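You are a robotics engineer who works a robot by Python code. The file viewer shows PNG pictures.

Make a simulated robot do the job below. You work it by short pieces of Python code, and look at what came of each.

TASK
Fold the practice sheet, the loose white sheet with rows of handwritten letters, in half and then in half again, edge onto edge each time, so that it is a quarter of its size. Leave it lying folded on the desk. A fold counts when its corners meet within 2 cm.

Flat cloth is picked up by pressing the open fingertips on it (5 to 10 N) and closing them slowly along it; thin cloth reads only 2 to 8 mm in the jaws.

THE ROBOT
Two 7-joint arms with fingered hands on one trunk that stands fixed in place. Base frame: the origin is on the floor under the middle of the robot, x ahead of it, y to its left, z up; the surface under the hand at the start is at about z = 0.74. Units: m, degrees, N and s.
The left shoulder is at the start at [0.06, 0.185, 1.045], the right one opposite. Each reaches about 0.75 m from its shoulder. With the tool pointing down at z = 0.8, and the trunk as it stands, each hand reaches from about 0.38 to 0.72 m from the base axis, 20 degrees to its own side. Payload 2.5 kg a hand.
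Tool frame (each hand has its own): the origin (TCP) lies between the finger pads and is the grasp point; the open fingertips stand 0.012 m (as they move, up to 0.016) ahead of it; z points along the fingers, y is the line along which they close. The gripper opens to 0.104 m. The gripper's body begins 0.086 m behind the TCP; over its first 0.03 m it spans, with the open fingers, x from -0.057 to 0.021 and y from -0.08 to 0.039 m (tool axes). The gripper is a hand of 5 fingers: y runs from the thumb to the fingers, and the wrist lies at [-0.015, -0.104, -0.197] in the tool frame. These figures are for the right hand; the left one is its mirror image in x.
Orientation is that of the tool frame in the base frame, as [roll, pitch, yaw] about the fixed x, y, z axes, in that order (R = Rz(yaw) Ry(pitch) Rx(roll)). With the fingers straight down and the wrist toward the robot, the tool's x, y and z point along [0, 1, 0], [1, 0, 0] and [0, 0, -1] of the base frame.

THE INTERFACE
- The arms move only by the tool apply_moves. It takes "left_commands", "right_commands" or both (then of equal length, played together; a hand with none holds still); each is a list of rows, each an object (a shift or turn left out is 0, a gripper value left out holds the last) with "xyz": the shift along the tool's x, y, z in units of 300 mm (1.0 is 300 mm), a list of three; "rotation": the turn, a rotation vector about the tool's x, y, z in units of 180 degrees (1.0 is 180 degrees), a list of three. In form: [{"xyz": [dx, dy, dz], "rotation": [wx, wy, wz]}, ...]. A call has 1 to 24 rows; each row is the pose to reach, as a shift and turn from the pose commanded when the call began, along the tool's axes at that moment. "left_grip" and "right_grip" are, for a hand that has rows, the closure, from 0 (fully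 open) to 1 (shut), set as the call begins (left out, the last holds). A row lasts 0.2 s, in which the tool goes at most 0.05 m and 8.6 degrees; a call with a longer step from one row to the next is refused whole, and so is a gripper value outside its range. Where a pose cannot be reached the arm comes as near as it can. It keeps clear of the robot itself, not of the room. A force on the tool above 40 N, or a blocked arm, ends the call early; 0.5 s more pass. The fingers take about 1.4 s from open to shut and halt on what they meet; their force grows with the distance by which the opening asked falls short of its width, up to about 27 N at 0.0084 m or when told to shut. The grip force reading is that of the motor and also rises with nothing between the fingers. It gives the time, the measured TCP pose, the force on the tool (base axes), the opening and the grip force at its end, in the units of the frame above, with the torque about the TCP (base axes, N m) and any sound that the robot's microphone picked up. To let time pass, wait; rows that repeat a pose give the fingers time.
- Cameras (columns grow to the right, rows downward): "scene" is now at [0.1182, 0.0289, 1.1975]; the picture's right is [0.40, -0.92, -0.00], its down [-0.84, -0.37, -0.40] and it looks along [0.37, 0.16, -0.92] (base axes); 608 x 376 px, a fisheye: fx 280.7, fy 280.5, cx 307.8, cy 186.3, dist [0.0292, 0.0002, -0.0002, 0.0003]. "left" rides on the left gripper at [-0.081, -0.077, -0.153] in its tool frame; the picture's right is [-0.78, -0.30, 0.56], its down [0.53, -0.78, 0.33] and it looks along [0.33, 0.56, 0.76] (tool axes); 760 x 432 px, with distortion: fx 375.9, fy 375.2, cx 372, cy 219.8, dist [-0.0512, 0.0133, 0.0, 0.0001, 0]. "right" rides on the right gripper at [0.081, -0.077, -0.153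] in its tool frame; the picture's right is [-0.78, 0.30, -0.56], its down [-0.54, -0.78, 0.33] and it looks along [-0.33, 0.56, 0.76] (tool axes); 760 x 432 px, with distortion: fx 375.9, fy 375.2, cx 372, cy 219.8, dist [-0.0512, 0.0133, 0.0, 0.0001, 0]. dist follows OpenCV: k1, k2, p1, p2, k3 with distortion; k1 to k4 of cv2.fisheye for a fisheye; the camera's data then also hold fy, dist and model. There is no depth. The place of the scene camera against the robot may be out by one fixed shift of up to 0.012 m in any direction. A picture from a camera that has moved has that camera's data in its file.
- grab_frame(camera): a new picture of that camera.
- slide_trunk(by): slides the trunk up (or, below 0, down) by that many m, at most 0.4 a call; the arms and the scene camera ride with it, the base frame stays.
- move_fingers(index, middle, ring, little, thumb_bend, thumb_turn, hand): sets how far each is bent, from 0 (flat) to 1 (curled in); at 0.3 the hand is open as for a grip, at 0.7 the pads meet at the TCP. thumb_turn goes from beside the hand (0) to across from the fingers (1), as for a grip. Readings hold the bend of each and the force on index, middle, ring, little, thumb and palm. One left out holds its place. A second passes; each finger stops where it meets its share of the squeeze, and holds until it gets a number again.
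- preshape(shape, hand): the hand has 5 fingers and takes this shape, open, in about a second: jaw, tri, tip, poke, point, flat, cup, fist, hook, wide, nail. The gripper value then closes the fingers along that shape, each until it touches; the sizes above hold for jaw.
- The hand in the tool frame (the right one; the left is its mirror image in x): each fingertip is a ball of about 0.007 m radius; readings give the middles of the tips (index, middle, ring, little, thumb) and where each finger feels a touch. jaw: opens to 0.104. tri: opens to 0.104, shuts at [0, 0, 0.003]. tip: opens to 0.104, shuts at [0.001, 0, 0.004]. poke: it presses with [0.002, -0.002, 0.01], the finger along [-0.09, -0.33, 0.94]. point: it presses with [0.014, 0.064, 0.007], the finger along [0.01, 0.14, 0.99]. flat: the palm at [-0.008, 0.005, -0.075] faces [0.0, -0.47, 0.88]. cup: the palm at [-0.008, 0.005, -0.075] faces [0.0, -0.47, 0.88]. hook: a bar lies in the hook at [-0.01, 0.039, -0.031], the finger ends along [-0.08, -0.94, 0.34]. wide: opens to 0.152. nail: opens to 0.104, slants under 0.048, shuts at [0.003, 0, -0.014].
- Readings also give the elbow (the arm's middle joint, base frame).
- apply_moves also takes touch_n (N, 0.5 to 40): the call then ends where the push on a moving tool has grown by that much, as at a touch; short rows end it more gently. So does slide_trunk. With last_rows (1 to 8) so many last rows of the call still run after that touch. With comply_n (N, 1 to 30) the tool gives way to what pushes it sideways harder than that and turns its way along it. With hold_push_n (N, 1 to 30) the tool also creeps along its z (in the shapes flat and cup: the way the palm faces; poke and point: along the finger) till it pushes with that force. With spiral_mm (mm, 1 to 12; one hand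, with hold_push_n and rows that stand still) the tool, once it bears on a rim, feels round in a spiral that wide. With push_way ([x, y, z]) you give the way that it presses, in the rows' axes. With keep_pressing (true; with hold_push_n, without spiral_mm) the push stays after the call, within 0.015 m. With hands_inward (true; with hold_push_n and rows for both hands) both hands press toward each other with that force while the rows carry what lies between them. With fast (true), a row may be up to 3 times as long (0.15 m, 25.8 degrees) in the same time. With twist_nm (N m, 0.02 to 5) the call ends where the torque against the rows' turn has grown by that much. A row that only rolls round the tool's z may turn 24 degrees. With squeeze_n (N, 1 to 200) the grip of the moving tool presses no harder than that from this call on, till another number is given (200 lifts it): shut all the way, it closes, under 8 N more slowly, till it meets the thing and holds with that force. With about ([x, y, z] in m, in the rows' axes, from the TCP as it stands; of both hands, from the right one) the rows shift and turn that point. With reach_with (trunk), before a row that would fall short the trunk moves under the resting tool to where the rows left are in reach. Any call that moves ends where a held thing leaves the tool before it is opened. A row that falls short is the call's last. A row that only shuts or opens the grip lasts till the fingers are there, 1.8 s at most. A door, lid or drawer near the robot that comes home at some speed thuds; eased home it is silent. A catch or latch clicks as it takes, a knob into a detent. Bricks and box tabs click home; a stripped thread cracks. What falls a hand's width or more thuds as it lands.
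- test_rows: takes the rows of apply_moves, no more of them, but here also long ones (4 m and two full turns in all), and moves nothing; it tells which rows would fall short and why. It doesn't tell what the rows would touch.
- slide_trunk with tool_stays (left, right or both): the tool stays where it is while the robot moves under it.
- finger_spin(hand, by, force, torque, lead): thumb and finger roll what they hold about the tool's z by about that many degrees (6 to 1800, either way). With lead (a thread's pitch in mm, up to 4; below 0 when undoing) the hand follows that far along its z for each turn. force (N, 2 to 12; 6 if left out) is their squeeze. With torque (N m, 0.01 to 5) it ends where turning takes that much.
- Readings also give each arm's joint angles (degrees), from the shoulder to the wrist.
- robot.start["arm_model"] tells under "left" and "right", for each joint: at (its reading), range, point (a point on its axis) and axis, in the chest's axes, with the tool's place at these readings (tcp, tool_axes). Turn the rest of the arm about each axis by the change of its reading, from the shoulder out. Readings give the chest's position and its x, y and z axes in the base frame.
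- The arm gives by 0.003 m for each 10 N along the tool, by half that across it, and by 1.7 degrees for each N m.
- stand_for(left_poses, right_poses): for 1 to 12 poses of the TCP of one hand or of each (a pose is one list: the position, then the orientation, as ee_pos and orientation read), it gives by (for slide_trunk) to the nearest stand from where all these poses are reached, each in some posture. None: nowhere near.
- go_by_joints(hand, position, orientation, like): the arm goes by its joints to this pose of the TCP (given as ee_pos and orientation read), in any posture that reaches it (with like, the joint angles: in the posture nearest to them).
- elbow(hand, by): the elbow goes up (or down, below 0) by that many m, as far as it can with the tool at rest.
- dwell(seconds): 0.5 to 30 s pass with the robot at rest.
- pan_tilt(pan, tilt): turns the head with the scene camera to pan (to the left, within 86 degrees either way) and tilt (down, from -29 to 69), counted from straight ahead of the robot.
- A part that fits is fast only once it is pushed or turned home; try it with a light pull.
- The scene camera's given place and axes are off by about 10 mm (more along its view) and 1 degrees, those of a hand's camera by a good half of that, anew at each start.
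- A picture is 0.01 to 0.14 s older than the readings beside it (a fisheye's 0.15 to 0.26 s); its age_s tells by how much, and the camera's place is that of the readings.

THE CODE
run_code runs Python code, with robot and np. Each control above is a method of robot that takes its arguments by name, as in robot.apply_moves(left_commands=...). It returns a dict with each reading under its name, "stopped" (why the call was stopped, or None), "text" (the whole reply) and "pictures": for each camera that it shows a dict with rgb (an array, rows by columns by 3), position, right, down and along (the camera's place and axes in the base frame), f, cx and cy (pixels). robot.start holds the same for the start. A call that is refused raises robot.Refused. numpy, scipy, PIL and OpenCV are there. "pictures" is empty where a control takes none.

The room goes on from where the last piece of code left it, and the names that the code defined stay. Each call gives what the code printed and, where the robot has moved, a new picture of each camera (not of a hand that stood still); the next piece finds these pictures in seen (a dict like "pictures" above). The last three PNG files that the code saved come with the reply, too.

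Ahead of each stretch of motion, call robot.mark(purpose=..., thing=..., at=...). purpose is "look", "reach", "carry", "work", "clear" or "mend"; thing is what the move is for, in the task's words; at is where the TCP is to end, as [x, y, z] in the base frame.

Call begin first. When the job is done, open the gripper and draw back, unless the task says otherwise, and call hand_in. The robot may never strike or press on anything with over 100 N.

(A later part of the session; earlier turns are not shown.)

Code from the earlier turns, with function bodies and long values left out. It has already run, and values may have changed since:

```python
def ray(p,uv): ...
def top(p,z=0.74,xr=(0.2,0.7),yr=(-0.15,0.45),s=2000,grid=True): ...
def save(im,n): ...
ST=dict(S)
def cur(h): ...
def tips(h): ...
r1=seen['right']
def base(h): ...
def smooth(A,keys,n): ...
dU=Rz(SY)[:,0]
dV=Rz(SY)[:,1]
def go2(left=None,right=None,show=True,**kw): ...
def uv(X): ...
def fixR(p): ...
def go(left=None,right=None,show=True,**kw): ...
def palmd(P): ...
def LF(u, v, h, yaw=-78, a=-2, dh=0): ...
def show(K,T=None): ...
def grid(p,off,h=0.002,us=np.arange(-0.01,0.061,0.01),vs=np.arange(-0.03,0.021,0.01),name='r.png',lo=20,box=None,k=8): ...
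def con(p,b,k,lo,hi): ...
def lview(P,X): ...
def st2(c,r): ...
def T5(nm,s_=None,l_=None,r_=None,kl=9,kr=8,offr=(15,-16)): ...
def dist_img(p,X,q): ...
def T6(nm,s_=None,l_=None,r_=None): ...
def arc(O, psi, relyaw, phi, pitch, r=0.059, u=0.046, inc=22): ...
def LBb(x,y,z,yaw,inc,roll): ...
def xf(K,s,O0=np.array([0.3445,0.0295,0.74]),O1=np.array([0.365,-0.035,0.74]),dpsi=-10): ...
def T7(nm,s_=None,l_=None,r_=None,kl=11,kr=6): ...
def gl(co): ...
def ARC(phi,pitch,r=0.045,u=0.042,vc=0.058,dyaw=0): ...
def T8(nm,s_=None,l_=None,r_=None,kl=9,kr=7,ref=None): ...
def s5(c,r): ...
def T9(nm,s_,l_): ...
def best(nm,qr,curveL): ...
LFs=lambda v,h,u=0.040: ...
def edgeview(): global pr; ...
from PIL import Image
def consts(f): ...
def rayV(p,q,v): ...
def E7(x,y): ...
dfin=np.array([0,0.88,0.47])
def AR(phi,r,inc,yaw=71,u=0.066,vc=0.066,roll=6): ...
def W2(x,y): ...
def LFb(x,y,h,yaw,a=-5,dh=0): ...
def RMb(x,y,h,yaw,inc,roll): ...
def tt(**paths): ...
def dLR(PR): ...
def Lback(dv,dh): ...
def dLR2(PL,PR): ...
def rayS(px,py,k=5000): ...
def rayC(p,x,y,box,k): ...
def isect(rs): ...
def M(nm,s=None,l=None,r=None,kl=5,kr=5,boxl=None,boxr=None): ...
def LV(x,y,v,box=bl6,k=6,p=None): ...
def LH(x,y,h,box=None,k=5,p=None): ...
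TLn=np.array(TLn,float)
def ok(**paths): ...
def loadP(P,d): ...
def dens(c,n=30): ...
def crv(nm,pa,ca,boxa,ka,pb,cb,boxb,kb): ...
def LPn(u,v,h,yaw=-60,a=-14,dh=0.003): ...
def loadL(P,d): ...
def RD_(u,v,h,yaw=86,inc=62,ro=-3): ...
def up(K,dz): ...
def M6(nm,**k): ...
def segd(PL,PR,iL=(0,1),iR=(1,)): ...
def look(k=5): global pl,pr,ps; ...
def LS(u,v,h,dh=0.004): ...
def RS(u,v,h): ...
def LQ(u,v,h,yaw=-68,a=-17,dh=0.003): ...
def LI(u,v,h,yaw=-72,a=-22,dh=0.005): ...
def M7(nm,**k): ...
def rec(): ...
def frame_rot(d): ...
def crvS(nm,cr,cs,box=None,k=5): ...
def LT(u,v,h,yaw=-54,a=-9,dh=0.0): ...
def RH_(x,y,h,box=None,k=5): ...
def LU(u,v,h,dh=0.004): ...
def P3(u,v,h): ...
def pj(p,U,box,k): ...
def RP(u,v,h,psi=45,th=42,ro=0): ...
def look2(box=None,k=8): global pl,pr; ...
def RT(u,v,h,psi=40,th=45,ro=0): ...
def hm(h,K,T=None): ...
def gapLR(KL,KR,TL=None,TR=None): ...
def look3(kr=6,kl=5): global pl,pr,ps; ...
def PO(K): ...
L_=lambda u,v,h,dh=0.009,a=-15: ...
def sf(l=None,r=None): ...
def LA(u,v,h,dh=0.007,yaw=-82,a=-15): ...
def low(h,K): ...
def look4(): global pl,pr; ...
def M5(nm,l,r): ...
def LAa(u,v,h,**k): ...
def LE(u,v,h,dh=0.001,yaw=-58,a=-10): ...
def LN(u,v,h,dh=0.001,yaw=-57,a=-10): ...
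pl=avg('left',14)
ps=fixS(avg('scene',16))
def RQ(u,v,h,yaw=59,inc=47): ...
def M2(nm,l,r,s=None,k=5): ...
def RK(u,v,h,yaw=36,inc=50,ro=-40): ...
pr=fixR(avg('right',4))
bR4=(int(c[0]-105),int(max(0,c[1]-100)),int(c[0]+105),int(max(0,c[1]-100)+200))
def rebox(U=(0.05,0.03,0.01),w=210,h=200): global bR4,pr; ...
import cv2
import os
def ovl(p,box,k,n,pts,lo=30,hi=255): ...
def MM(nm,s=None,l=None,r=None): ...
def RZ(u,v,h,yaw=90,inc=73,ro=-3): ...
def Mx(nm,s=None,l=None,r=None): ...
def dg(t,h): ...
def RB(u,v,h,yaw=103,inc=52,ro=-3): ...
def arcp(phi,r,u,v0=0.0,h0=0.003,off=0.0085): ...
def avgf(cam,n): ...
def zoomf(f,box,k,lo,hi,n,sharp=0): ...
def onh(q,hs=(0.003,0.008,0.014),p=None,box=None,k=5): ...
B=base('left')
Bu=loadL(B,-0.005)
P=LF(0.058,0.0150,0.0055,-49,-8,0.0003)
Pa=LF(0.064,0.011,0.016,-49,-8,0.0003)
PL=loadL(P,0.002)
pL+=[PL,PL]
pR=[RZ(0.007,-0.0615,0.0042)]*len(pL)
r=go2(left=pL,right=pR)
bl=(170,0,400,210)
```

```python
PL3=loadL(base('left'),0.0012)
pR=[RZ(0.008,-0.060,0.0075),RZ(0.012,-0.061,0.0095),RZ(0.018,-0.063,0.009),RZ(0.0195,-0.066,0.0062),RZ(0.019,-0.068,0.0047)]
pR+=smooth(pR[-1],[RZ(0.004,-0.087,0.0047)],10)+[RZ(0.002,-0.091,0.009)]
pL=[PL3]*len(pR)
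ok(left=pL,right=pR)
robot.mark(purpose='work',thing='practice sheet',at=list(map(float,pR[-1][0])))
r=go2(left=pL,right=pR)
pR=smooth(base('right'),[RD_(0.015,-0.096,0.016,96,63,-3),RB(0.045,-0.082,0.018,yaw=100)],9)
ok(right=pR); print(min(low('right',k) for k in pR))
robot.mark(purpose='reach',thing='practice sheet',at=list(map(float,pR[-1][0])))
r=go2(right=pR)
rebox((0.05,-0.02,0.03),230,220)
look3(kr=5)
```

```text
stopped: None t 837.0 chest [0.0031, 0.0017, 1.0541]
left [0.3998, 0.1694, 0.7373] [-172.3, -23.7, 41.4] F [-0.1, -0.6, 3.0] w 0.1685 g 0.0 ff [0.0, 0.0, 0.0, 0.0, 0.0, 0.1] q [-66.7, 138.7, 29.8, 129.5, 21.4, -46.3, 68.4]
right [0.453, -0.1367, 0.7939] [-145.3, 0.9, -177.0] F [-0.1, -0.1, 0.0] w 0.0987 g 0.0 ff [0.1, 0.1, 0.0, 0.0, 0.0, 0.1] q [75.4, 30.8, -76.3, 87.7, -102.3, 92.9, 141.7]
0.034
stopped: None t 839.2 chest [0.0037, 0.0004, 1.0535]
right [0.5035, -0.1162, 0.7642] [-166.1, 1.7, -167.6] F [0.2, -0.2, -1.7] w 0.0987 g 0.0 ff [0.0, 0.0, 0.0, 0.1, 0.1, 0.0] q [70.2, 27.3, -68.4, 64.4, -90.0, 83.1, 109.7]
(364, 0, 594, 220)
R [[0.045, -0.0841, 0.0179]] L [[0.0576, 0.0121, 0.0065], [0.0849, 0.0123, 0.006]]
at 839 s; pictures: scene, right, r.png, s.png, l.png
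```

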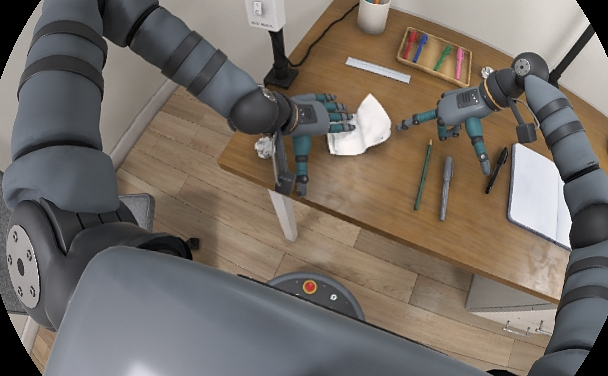

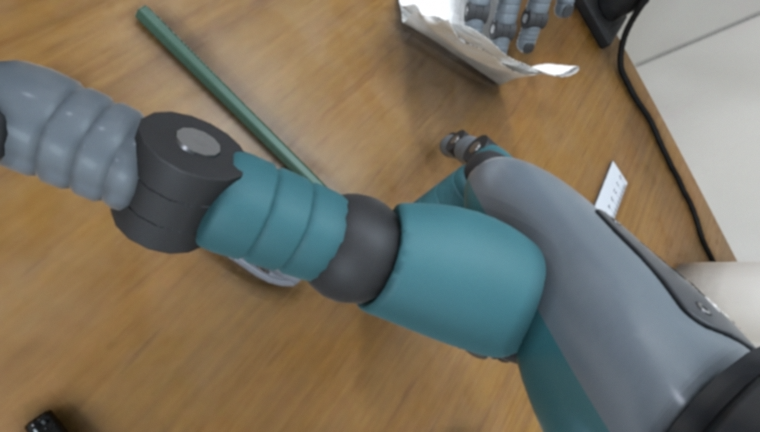

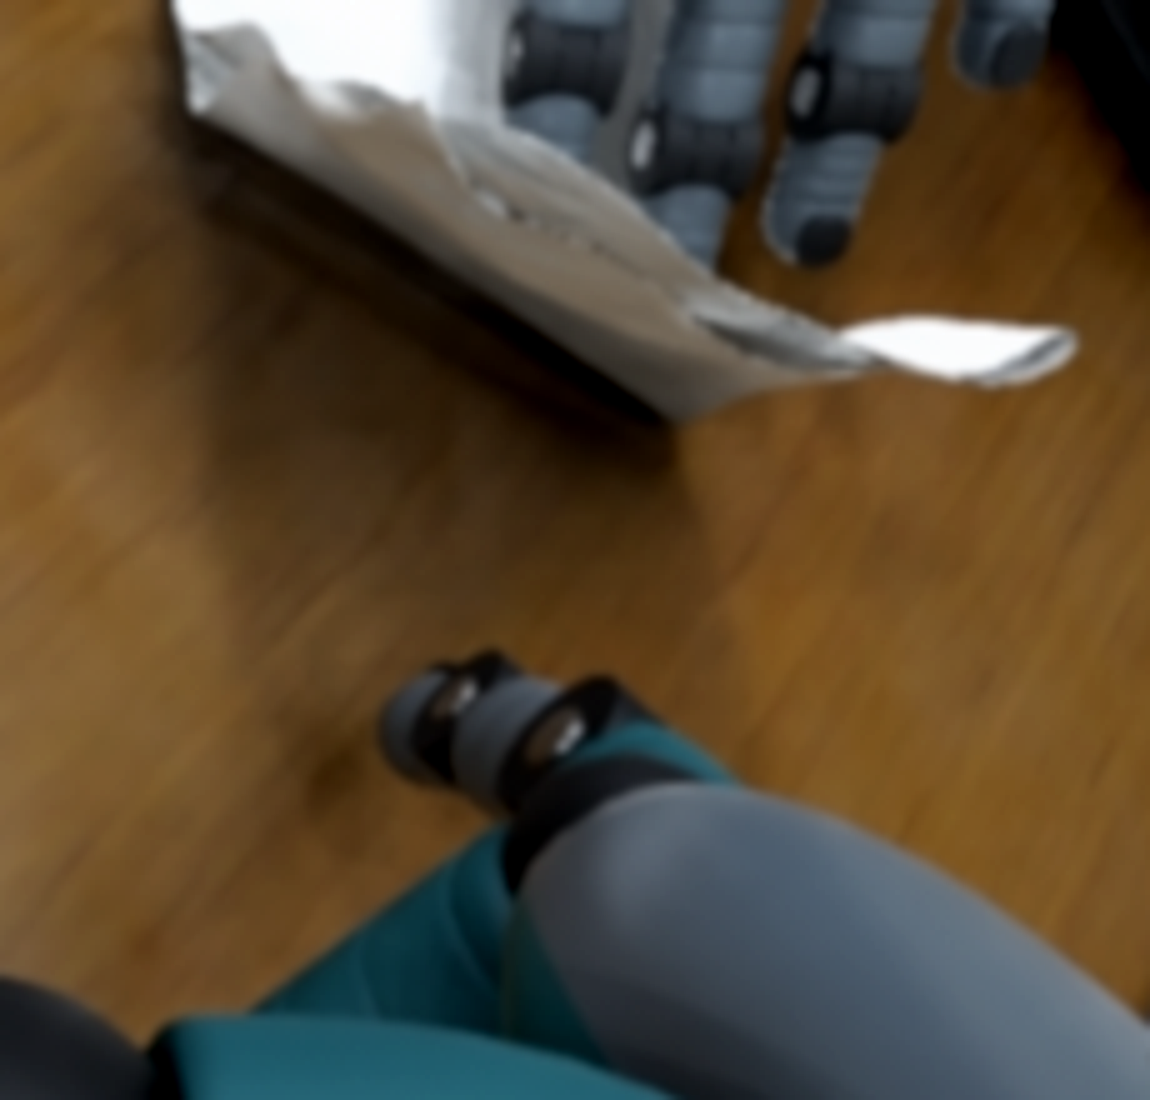

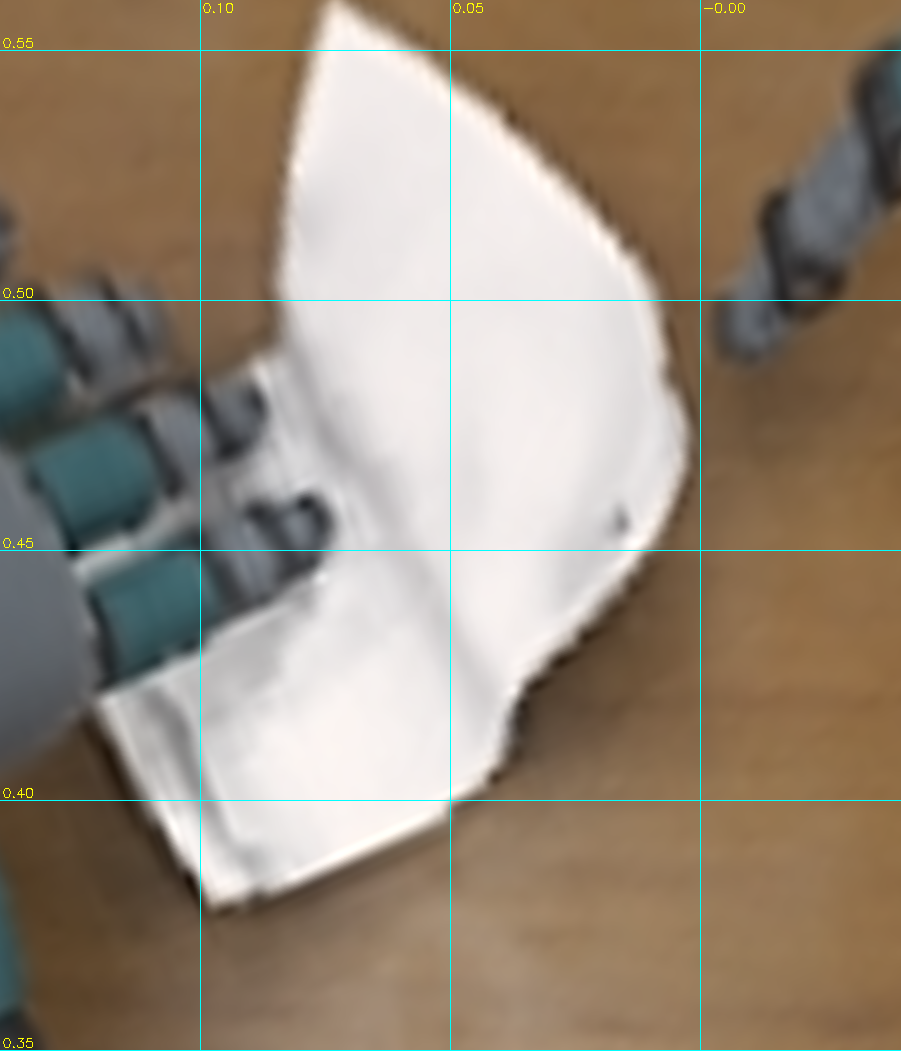

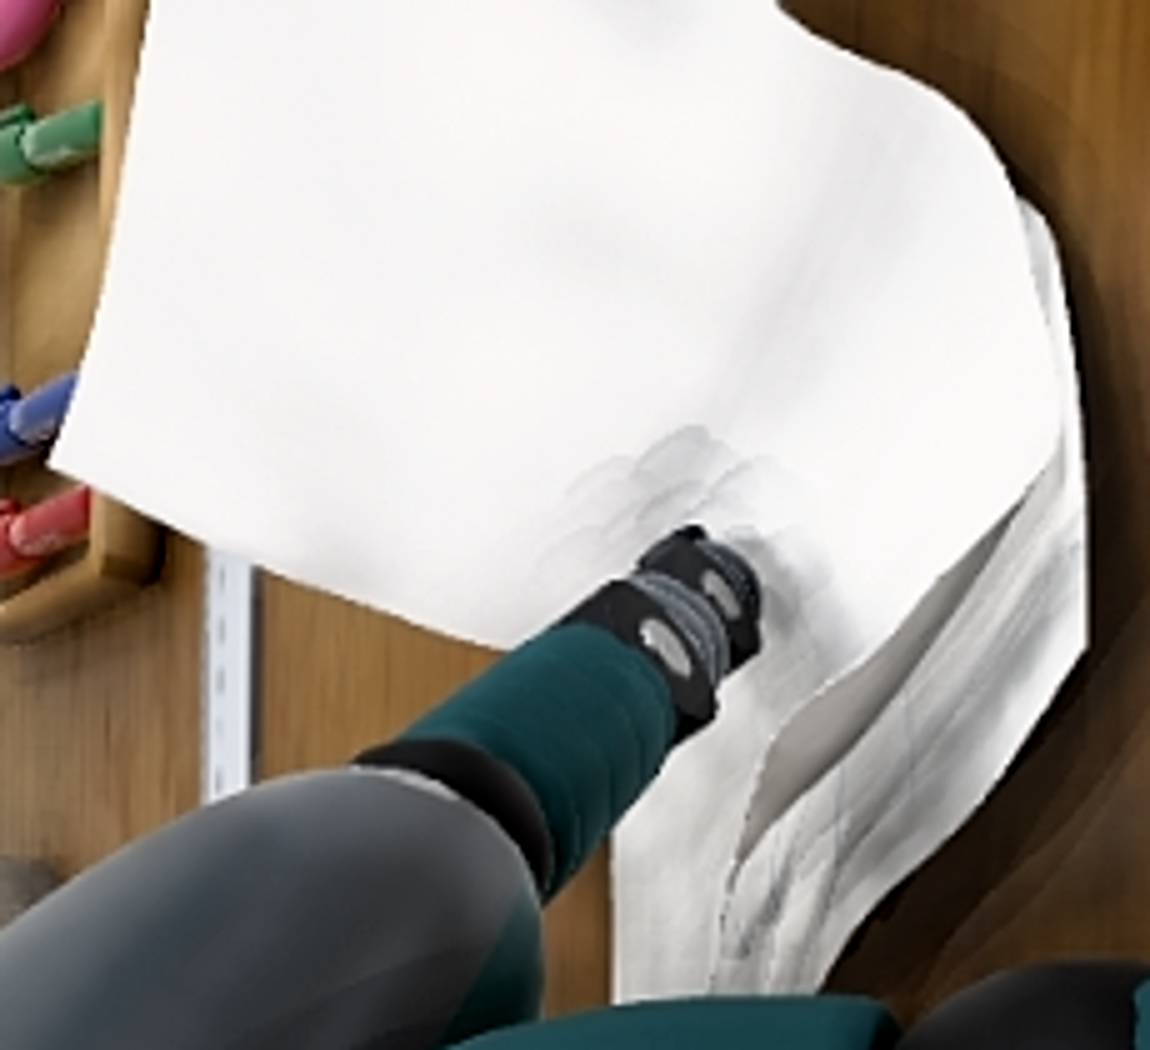

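```python
for nm,q in dict(hn=(200,115),hm=(440,262),hf=(680,420)).items(): print(nm,onh(q,(0.002,0.006,0.01)))
Mx('CL',s=(335,0),l=(50,465),r=(1078,340)); Mx('O',s=(283,350),r=(680,420)); Mx('LR',s=(213,912),l=(1088,648)); Mx('hn',r=(200,115),l=(1040,208));Mx('hn inner',r=(190,35),l=(960,100))
def sceneXY(px,h):
    d=np.ravel(ray(ps,np.array(px,float))); o=np.array(ps['position']); return o+d*(0.74+h-o[2])/d[2]
OBJ={'eraser':(sceneXY((470,111),0.008),0.025,0.012),'ball2':(sceneXY((488,73),0.02),0.024,0.045),'tray1':(sceneXY((400,56),0.02),0.01,0.025),'tray2':(sceneXY((431,72),0.02),0.01,0.025),'tray3':(sceneXY((462,88),0.02),0.01,0.025)}
for n,(X,r_,h_) in OBJ.items(): print(n,X.round(3))
def objd(K):
    A,ra=hm('right',K); out={}
    for n,(X,r_,h_) in OBJ.items():
        dxy=np.maximum(np.linalg.norm(A[:,:2]-X[:2],axis=1)-r_,0); dz=np.maximum(A[:,2]-0.74-h_,0)
        out[n]=round(float((np.hypot(dxy,dz)-ra).min()),3)
    return out
for w in [(0.088,-0.04,0.012),(0.088,-0.015,0.0075)]: print(objd(RB(*w,yaw=98)),low('right',RB(*w,yaw=98)))
```

```text
hn [[7, -1, 2], [5, -5, 6], [2, -9, 10]]
hm [[50, 0, 2], [47, -4, 6], [44, -9, 10]]
hf [[100, -1, 2], [96, -5, 6], [92, -9, 10]]
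CL [0.0953, -0.0237, 0.0671] [0.0038, 0.001, 0.0031]
O [0.094, -0.0042, 0.0038] [0.0032, 0.0032]
LR [-0.0101, 0.0674, 0.0214] [0.0009, 0.0009]
hn [0.0057, 0.0019, -0.0029] [0.0032, 0.0032]
hn inner [-0.0026, 0.0001, 0.0101] [0.0013, 0.0013]
eraser [ 0.625 -0.162  0.748]
ball2 [ 0.787 -0.202  0.76 ]
tray1 [0.705 0.038 0.76 ]
tray2 [ 0.688 -0.046  0.76 ]
tray3 [ 0.678 -0.13   0.76 ]
{'eraser': 0.097, 'ball2': 0.234, 'tray1': 0.146, 'tray2': 0.106, 'tray3': 0.119} 0.028
{'eraser': 0.119, 'ball2': 0.257, 'tray1': 0.148, 'tray2': 0.118, 'tray3': 0.141} 0.023
at 839 s; pictures: none, as the robot has not moved
```

```python
def RB(u,v,h,yaw=98,inc=52,ro=-3): return RD_(u,v,h,yaw,inc,ro)
p1=smooth(base('right'),[RB(0.072,-0.048,0.012),RB(0.084,-0.022,0.0078)],9)
p2=smooth(p1[-1],[RB(0.085,-0.0145,0.0078),RB(0.085,-0.009,0.0105),RB(0.085,-0.0050,0.0145)],9)
pR=p1+p2
ok(right=pR); print(min(gapLR(base('left'),b) for b in pR))
robot.mark(purpose='work',thing='practice sheet',at=list(map(float,pR[-1][0])))
r=go2(right=pR)
rebox((0.05,0.01,0.03),250,220)
look3(kr=5)
```

```text
(np.float64(0.0047), [0.086, 0.014, 0.004], [0.085, -0.006, 0.015])
stopped: None t 843.0 chest [0.0036, 0.0007, 1.0535]
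right [0.4967, -0.0297, 0.7592] [-166.2, 1.8, -169.5] F [-0.2, -0.8, -0.3] w 0.0987 g 0.0 ff [0.0, 0.1, 0.0, 0.0, 0.0, 0.0] q [70.7, 16.5, -71.0, 63.2, -93.7, 78.9, 120.7]
(300, 0, 550, 220)
R [[0.0848, -0.0068, 0.0131]] L [[0.0575, 0.0123, 0.0064], [0.0848, 0.0124, 0.0061]]
at 843 s; pictures: scene, right, r.png, s.png, l.png
```

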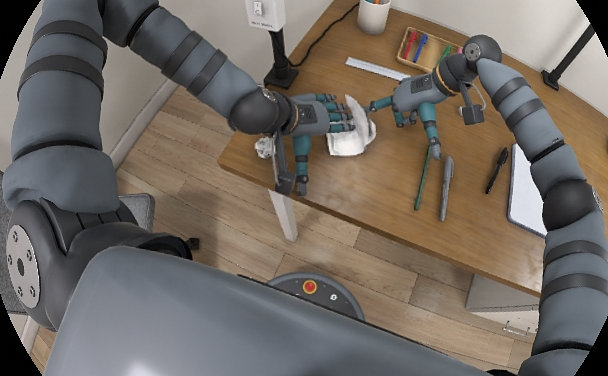

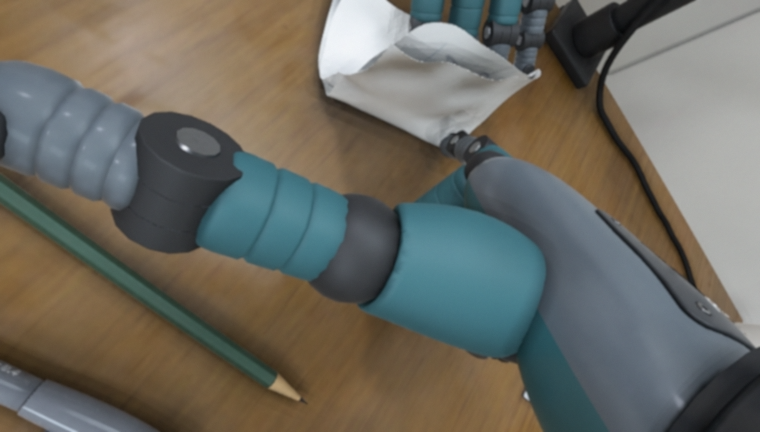

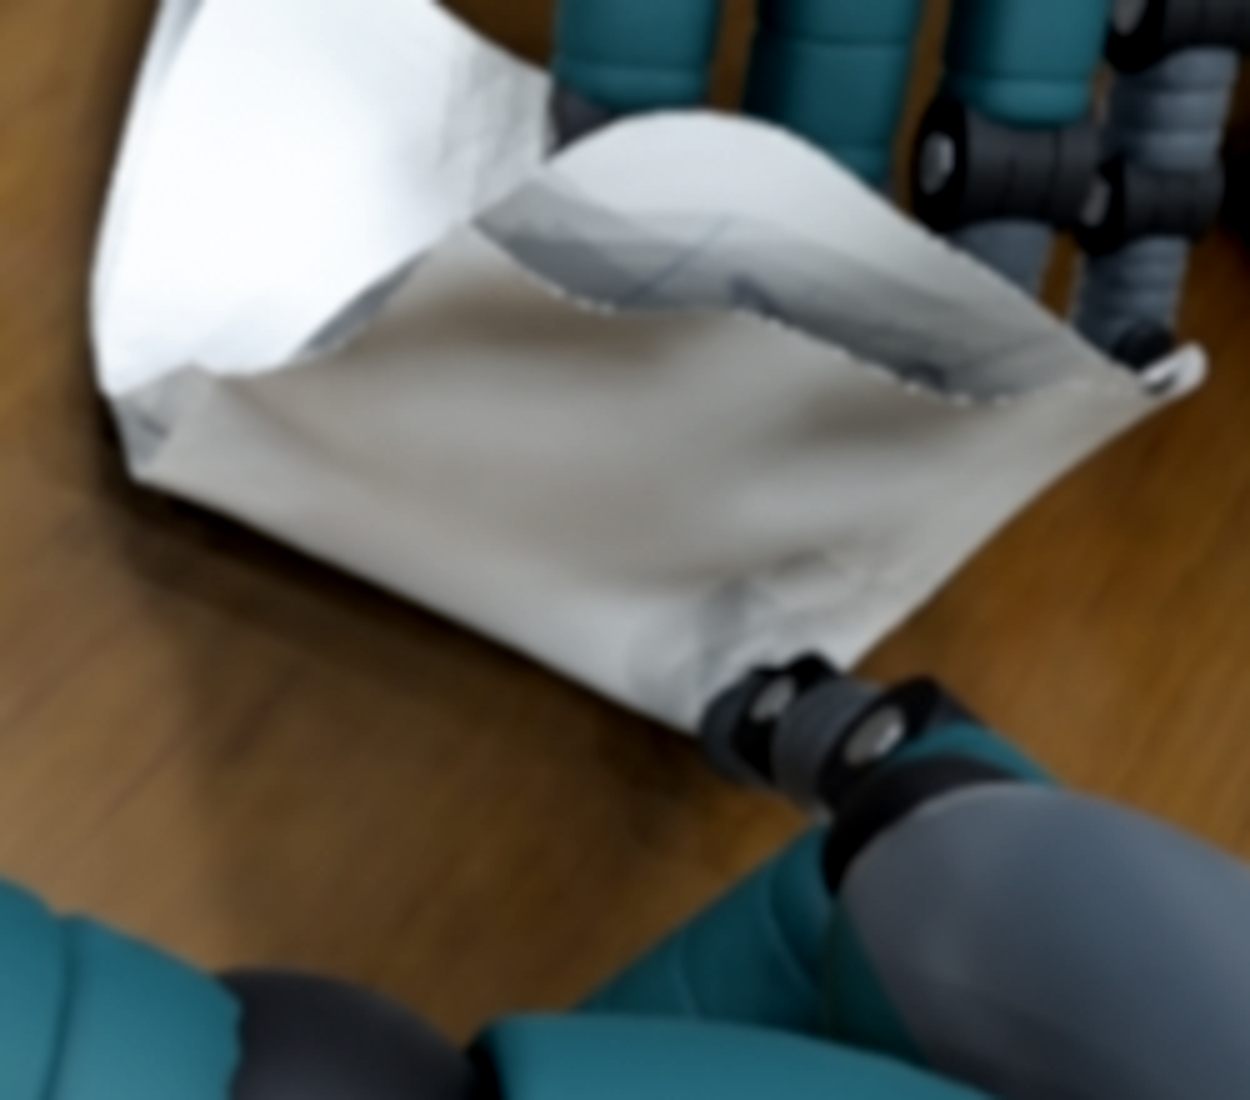

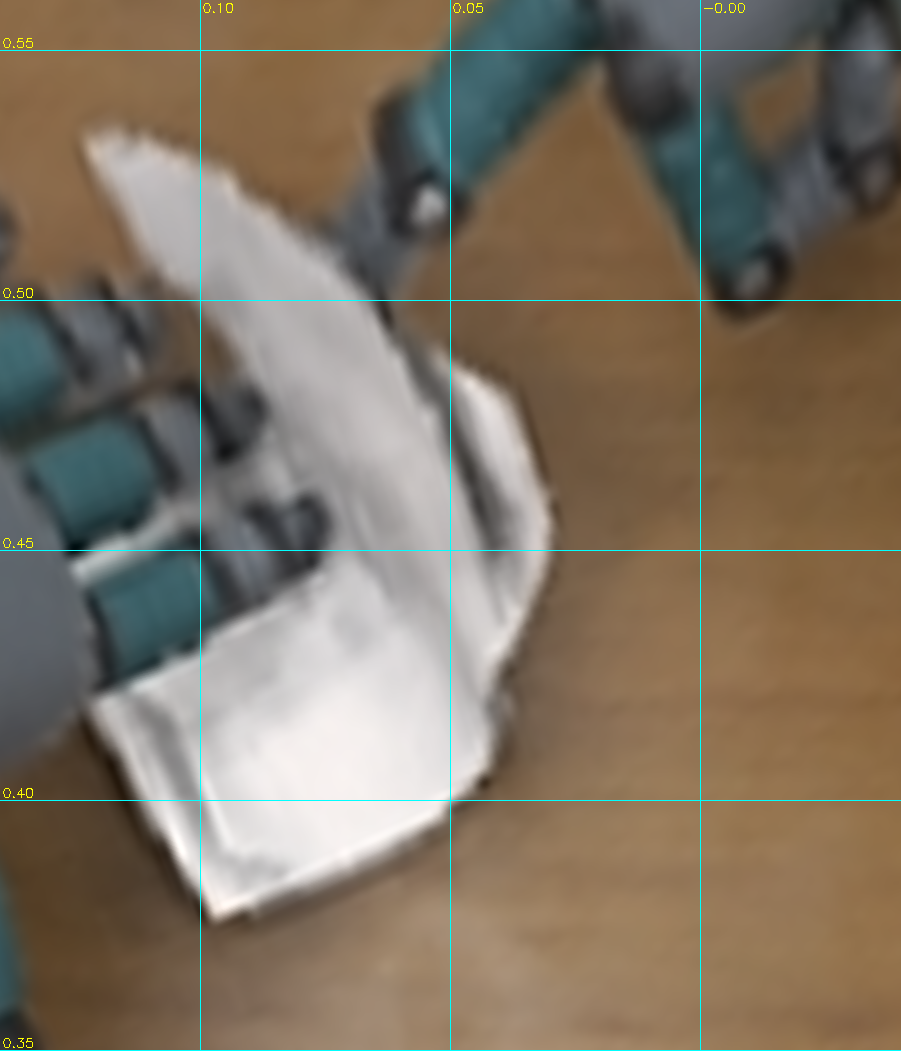

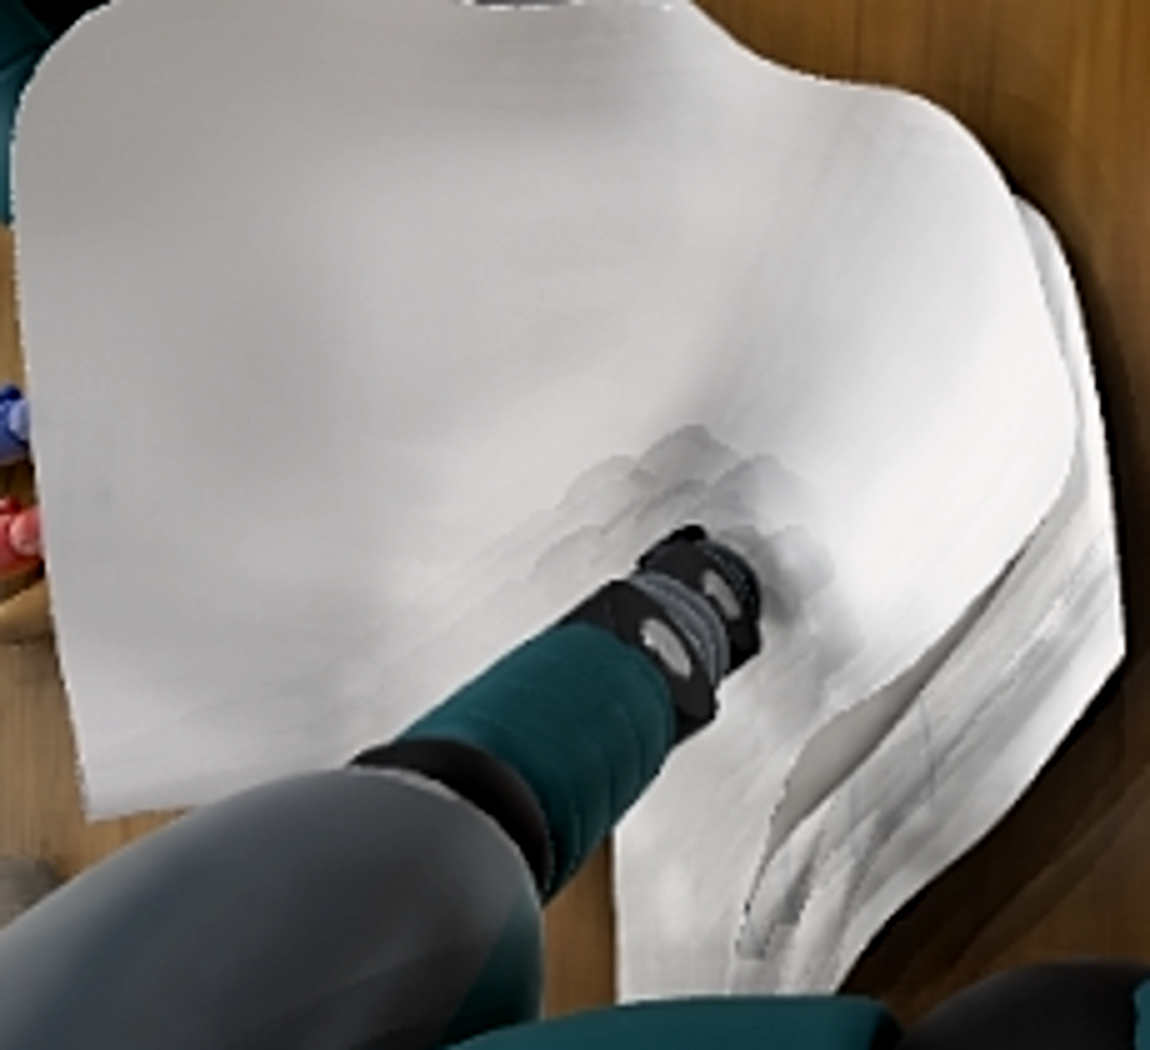

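```python
for nm,q in dict(hn=(135,475),hm=(420,603),hf=(695,737),fe=(850,668)).items(): print(nm,onh(q,(0.002,0.006,0.01,0.014)))
Mx('CL',s=(85,138),l=(88,820),r=(1205,355)); Mx('LL',s=(550,520),r=(470,222)); Mx('LL',s=(510,400),r=(470,222)); Mx('LR',s=(215,920),l=(1126,655))
Mx('hn',r=(135,475),l=(1035,205));Mx('hn inner',r=(105,392),l=(950,103))
crv('UL',pl,[(110,3),(60,45),(25,95),(13,150),(20,330),(45,560)],bl,5,pr,[(470,222),(545,165),(620,122),(700,110),(780,130),(880,195),(1000,275),(1140,372)],bR4,5)
crvS('far edge',[(850,668),(920,600),(990,535),(1080,455),(1160,400)],[(265,400),(245,365),(215,320),(165,270),(130,215),(85,138)],bR4,5)
print(pj(pr,(0.096,-0.0045,0.005),bR4,5),pj(pr,(0.096,0.004,0.003),bR4,5))
```

```text
hn [[4, 1, 2], [2, -2, 6], [1, -4, 10], [0, -7, 14]]
hm [[42, 0, 2], [40, -2, 6], [38, -5, 10], [36, -7, 14]]
hf [[86, -2, 2], [83, -4, 6], [79, -7, 10], [76, -9, 14]]
fe [[111, 19, 2], [108, 16, 6], [104, 13, 10], [100, 10, 14]]
CL [0.0936, 0.0259, 0.0678] [0.0028, 0.0004, 0.0029]
LL [-0.0011, -0.0104, 0.0689] [0.0054, 0.0054]
LL [0.0055, -0.0113, 0.0752] [0.0033, 0.0033]
LR [-0.0099, 0.0669, 0.0172] [0.0003, 0.0003]
hn [0.0033, 0.0025, -0.0026] [0.0019, 0.0019]
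hn inner [-0.0049, 0.002, 0.0118] [0.0003, 0.0003]
UL [[0.0135, 0.0004, 0.0795, 0.0001], [0.0179, 0.0015, 0.0824, 0.0], [0.0231, 0.0019, 0.084, 0.0001], [0.0287, 0.002, 0.084, 0.0], [0.0449, 0.0055, 0.0809, 0.0], [0.0682, 0.0118, 0.0752, 0.0]]
far edge [[0.1008, 0.0103, 0.0135, 0.0], [0.1006, 0.0155, 0.0254, 0.0], [0.0995, 0.0191, 0.0373, 0.0001], [0.0983, 0.023, 0.0513, 0.0], [0.0976, 0.0252, 0.0612, 0.0012]]
[767. 777.] [763. 723.]
at 843 s; pictures: none, as the robot has not moved
```

```python
save(top(fixR(r1),0.742,(0.27,0.55),(-0.02,0.21),4000,grid=False),'a.png')
fr,_=avgf('right',16)
zoomf(fr,(385,10,505,100),10,110,240,'r.png',0.8)
```

```text
at 843 s; pictures: a.png, r.png
```

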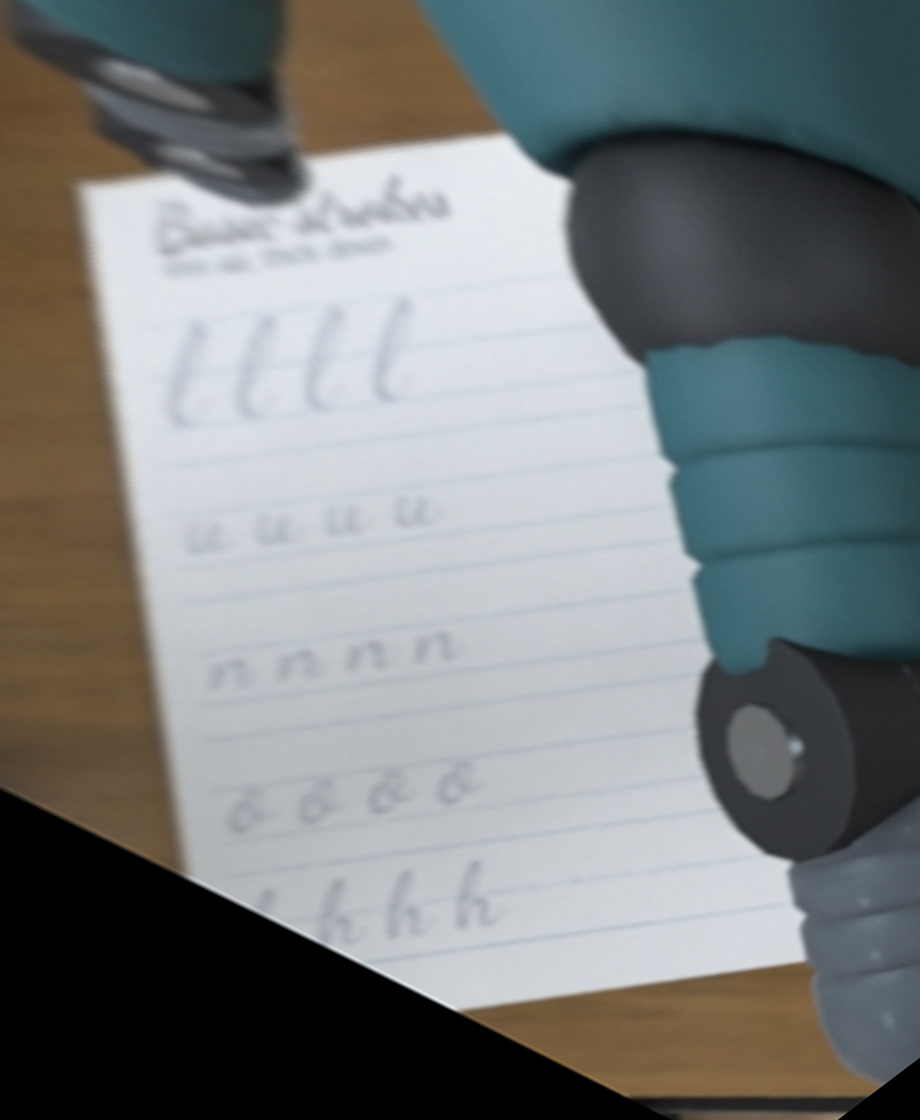

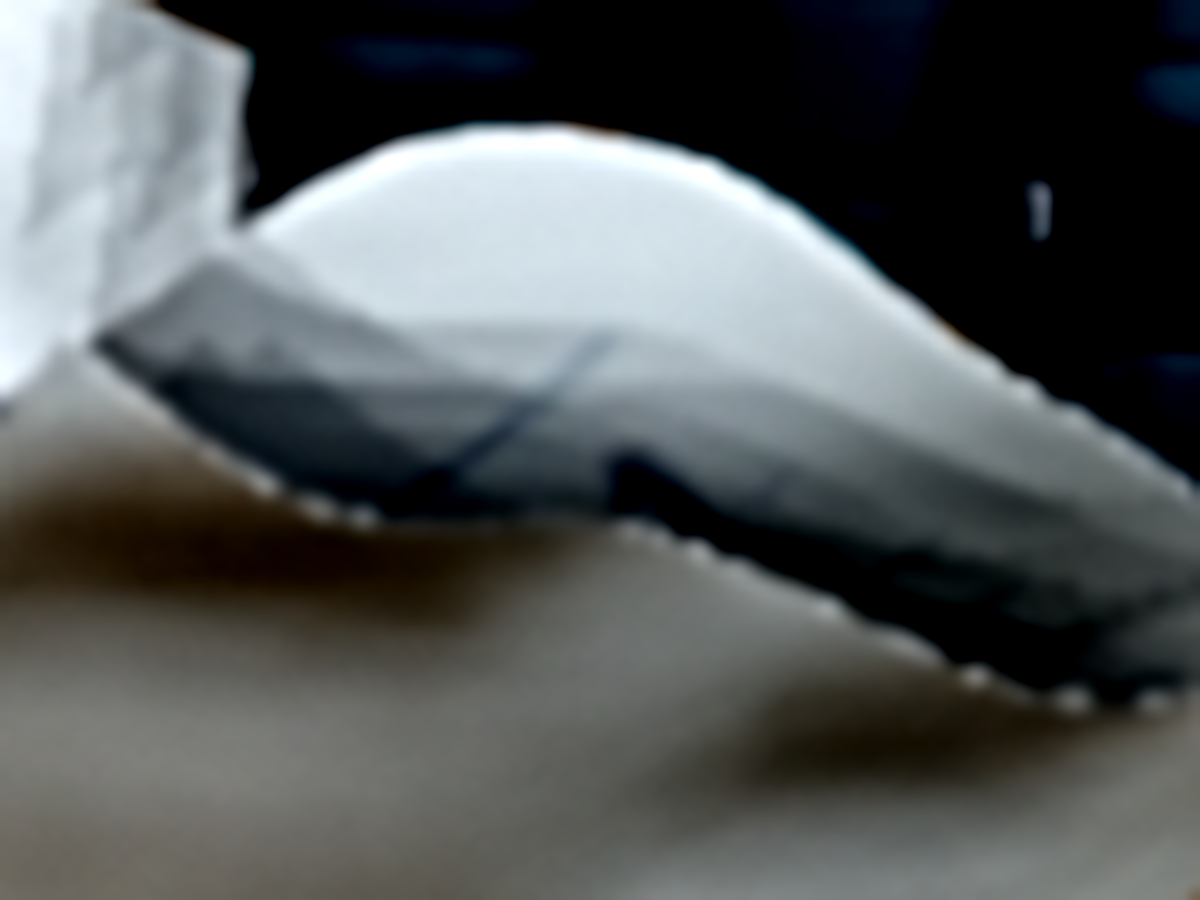

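```python
import json,re
fs=[f for f in os.listdir('pics') if f.endswith('.json')]
idx=sorted((int(f.split('_')[0]),f.split('_')[1][:-5]) for f in fs)
print(len(idx),idx[:5],idx[-5:])
print(open('pics/%d_%s.json'%idx[100]).read()[:600] if os.path.exists('pics/%d_%s.json'%idx[100]) else sorted(fs)[:5])
```

```text
7970 [(0, 'left'), (0, 'right'), (0, 'scene'), (1, 'left'), (1, 'right')] [(8398, 'right'), (8399, 'right'), (8400, 'right'), (8401, 'right'), (8402, 'right')]
{"position": [0.346, 0.0763, 0.9218], "right": [-0.7295, -0.55, -0.4067], "down": [-0.5291, 0.8305, -0.1743], "along": [0.4336, 0.0881, -0.8968], "f": 375.9, "cx": 372.0, "cy": 219.8, "fy": 375.2, "dist": [-0.0512, 0.0133, 0.0, 0.0001, 0], "model": "radial", "age_s": 0.055}
at 843 s; pictures: none, as the robot has not moved
```

```python
uniq=[];last={}
for i,c in idx:
    if c=='scene': continue
    j=json.load(open(f'pics/{i:03d}_{c}.json')) if os.path.exists(f'pics/{i:03d}_{c}.json') else json.load(open(f'pics/{i}_{c}.json'))
    key=tuple(np.round(j['position'],3))
    if last.get(c)!=key or i-last.get(c+'i',0)>60: uniq.append((i,c)); last[c]=key; last[c+'i']=i
print(len(uniq))
def ld(i,c):
    f=f'pics/{i:03d}_{c}.png'; return np.array(Image.open(f if os.path.exists(f) else f'pics/{i}_{c}.png').convert('RGB'))
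def pcrop(i,c,S=250):
    im=ld(i,c); m=((im.min(2)>205)).astype(np.uint8); n,lab,st,cen=cv2.connectedComponentsWithStats(m)
    if n<2: return np.zeros((S,S,3),np.uint8)
    k=1+np.argmax(st[1:,4]); x,y=cen[k]; x0=int(np.clip(x-S/2,0,760-S)); y0=int(np.clip(y-S/2,0,432-S)); o=im[y0:y0+S,x0:x0+S].copy(); cv2.putText(o,f'{i}{c[0]}',(4,18),0,0.6,(255,0,0),2); return o
def mont(lst,n,cols=6):
    ims=[pcrop(*q) for q in lst]; 
    while len(ims)%cols: ims.append(np.zeros_like(ims[0]))
    save(np.vstack([np.hstack(ims[r:r+cols]) for r in range(0,len(ims),cols)]),n)
mont(uniq[6:330:11],'a.png')
```

```text
549
at 843 s; pictures: a.png
```

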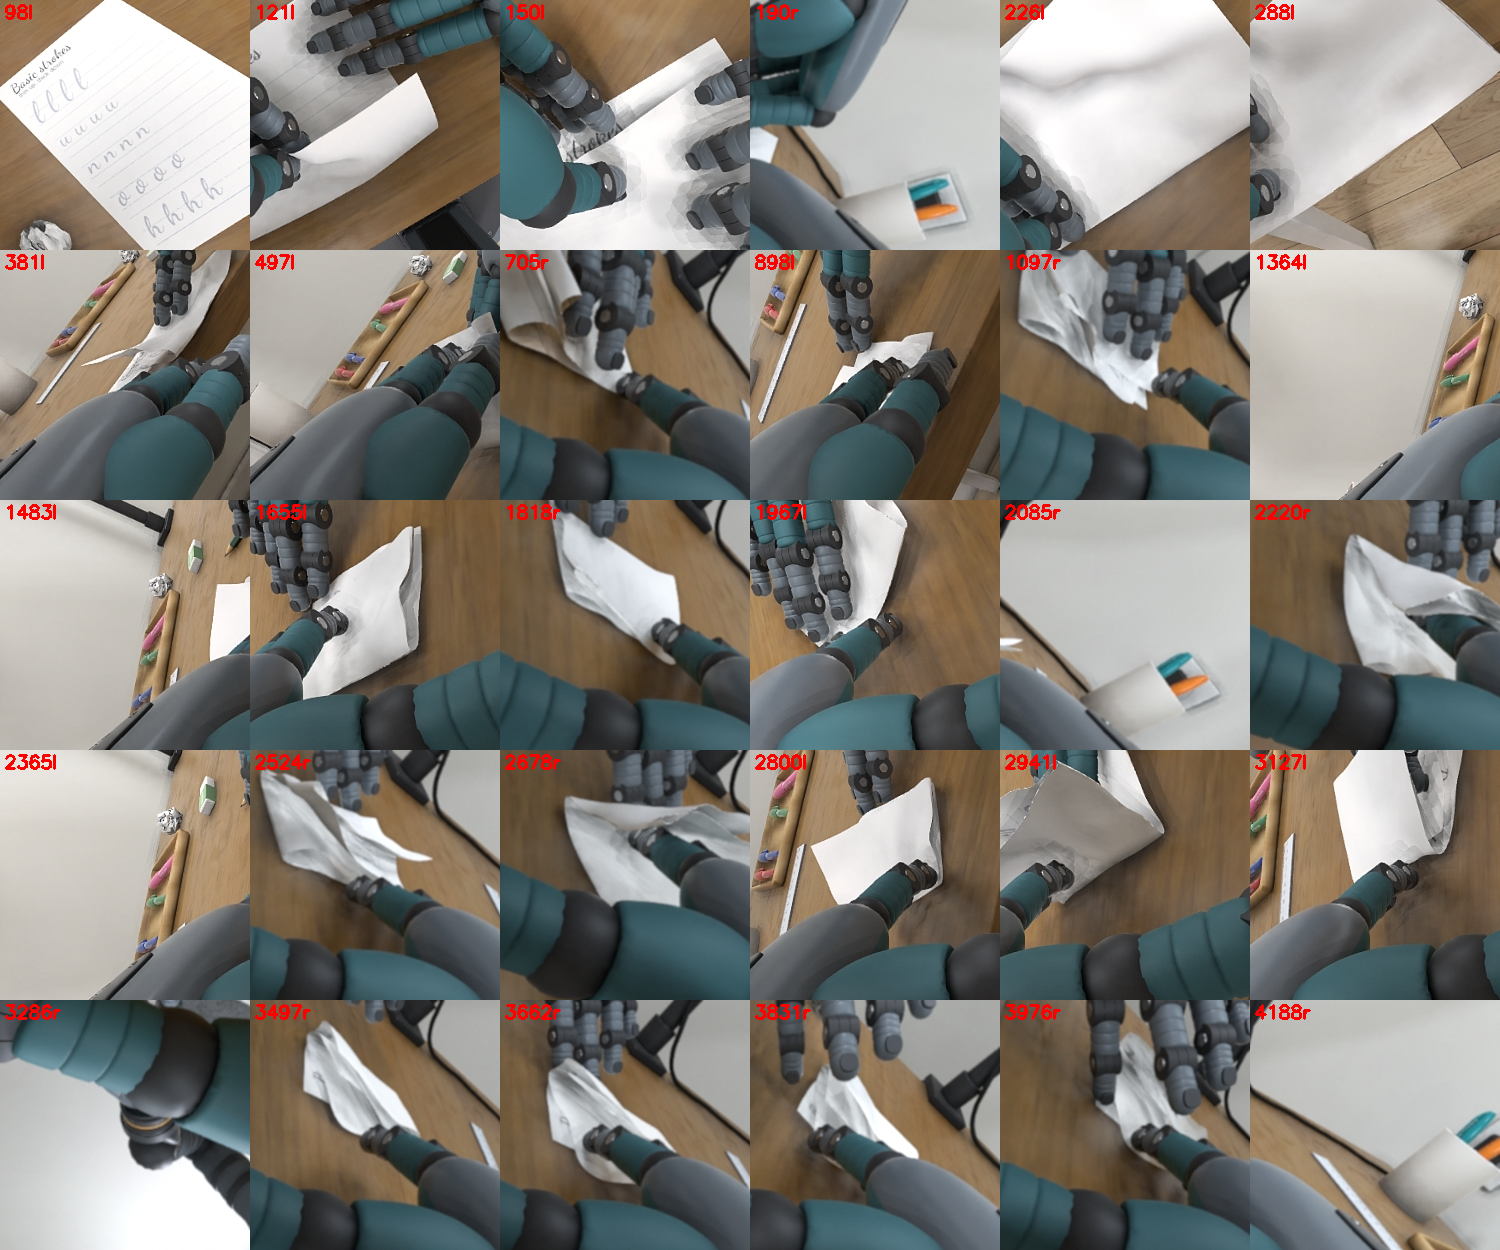

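```python
Lm=np.ravel(uv(tips('left')[1])); print(Lm)
fd=cur('left')[1]@dfin; print('finger dir',fd[:2]@dU,fd[:2]@dV,fd[2])
def around(el,dist,along=0.0):
    c=Lm+along*np.array([-(fd[:2]@dU),-(fd[:2]@dV),-fd[2]])
    t=np.radians(el); return (c[0],c[1]-dist*np.cos(t)+0.0015,c[2]+dist*np.sin(t)+0.0012)
print(np.round([around(45,0.019),around(50,0.014)],4))
```

```text
[0.0848 0.0124 0.0061]
finger dir 0.39731342363007555 -0.743134737449588 -0.5340344608722173
[[0.0848 0.0005 0.0207]
 [0.0848 0.0049 0.018 ]]
at 843 s; pictures: none, as the robot has not moved
```

```python
a1=around(38,0.0185); a2=around(42,0.0135)
pR=[RB(*a1)]+smooth(RB(*a1),[RB(*a2)],6)
ok(right=pR)
robot.mark(purpose='work',thing='practice sheet',at=list(map(float,pR[-1][0])))
r=go(right=pR,touch_n=1.0)
print(ST['left_wrist_force'],np.linalg.norm(tips('right')[1]-tips('left')[1]))
look3(kr=5)
```

```text
stopped: stopped in row 6 (right hand): the force on the tool changed by as much as was asked; the commanded pose now lies on the row's line, as far along as the tool got t 844.8 chest [0.0038, 0.0008, 1.0535]
right [0.4949, -0.0232, 0.7636] [-166.3, 1.8, -169.4] F [0.7, -0.8, -0.9] w 0.0987 g 0.0 ff [0.1, 0.0, 0.1, 0.0, 0.0, 0.0] q [70.9, 16.2, -71.1, 64.3, -93.8, 79.0, 122.2]
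[-0.6, 0.9, 1.5] 0.01651722505713339
R [[0.0859, 0.0003, 0.0176]] L [[0.0585, 0.0115, 0.0049], [0.0845, 0.0116, 0.0056]]
at 845 s; pictures: scene, right, r.png, s.png, l.png
```

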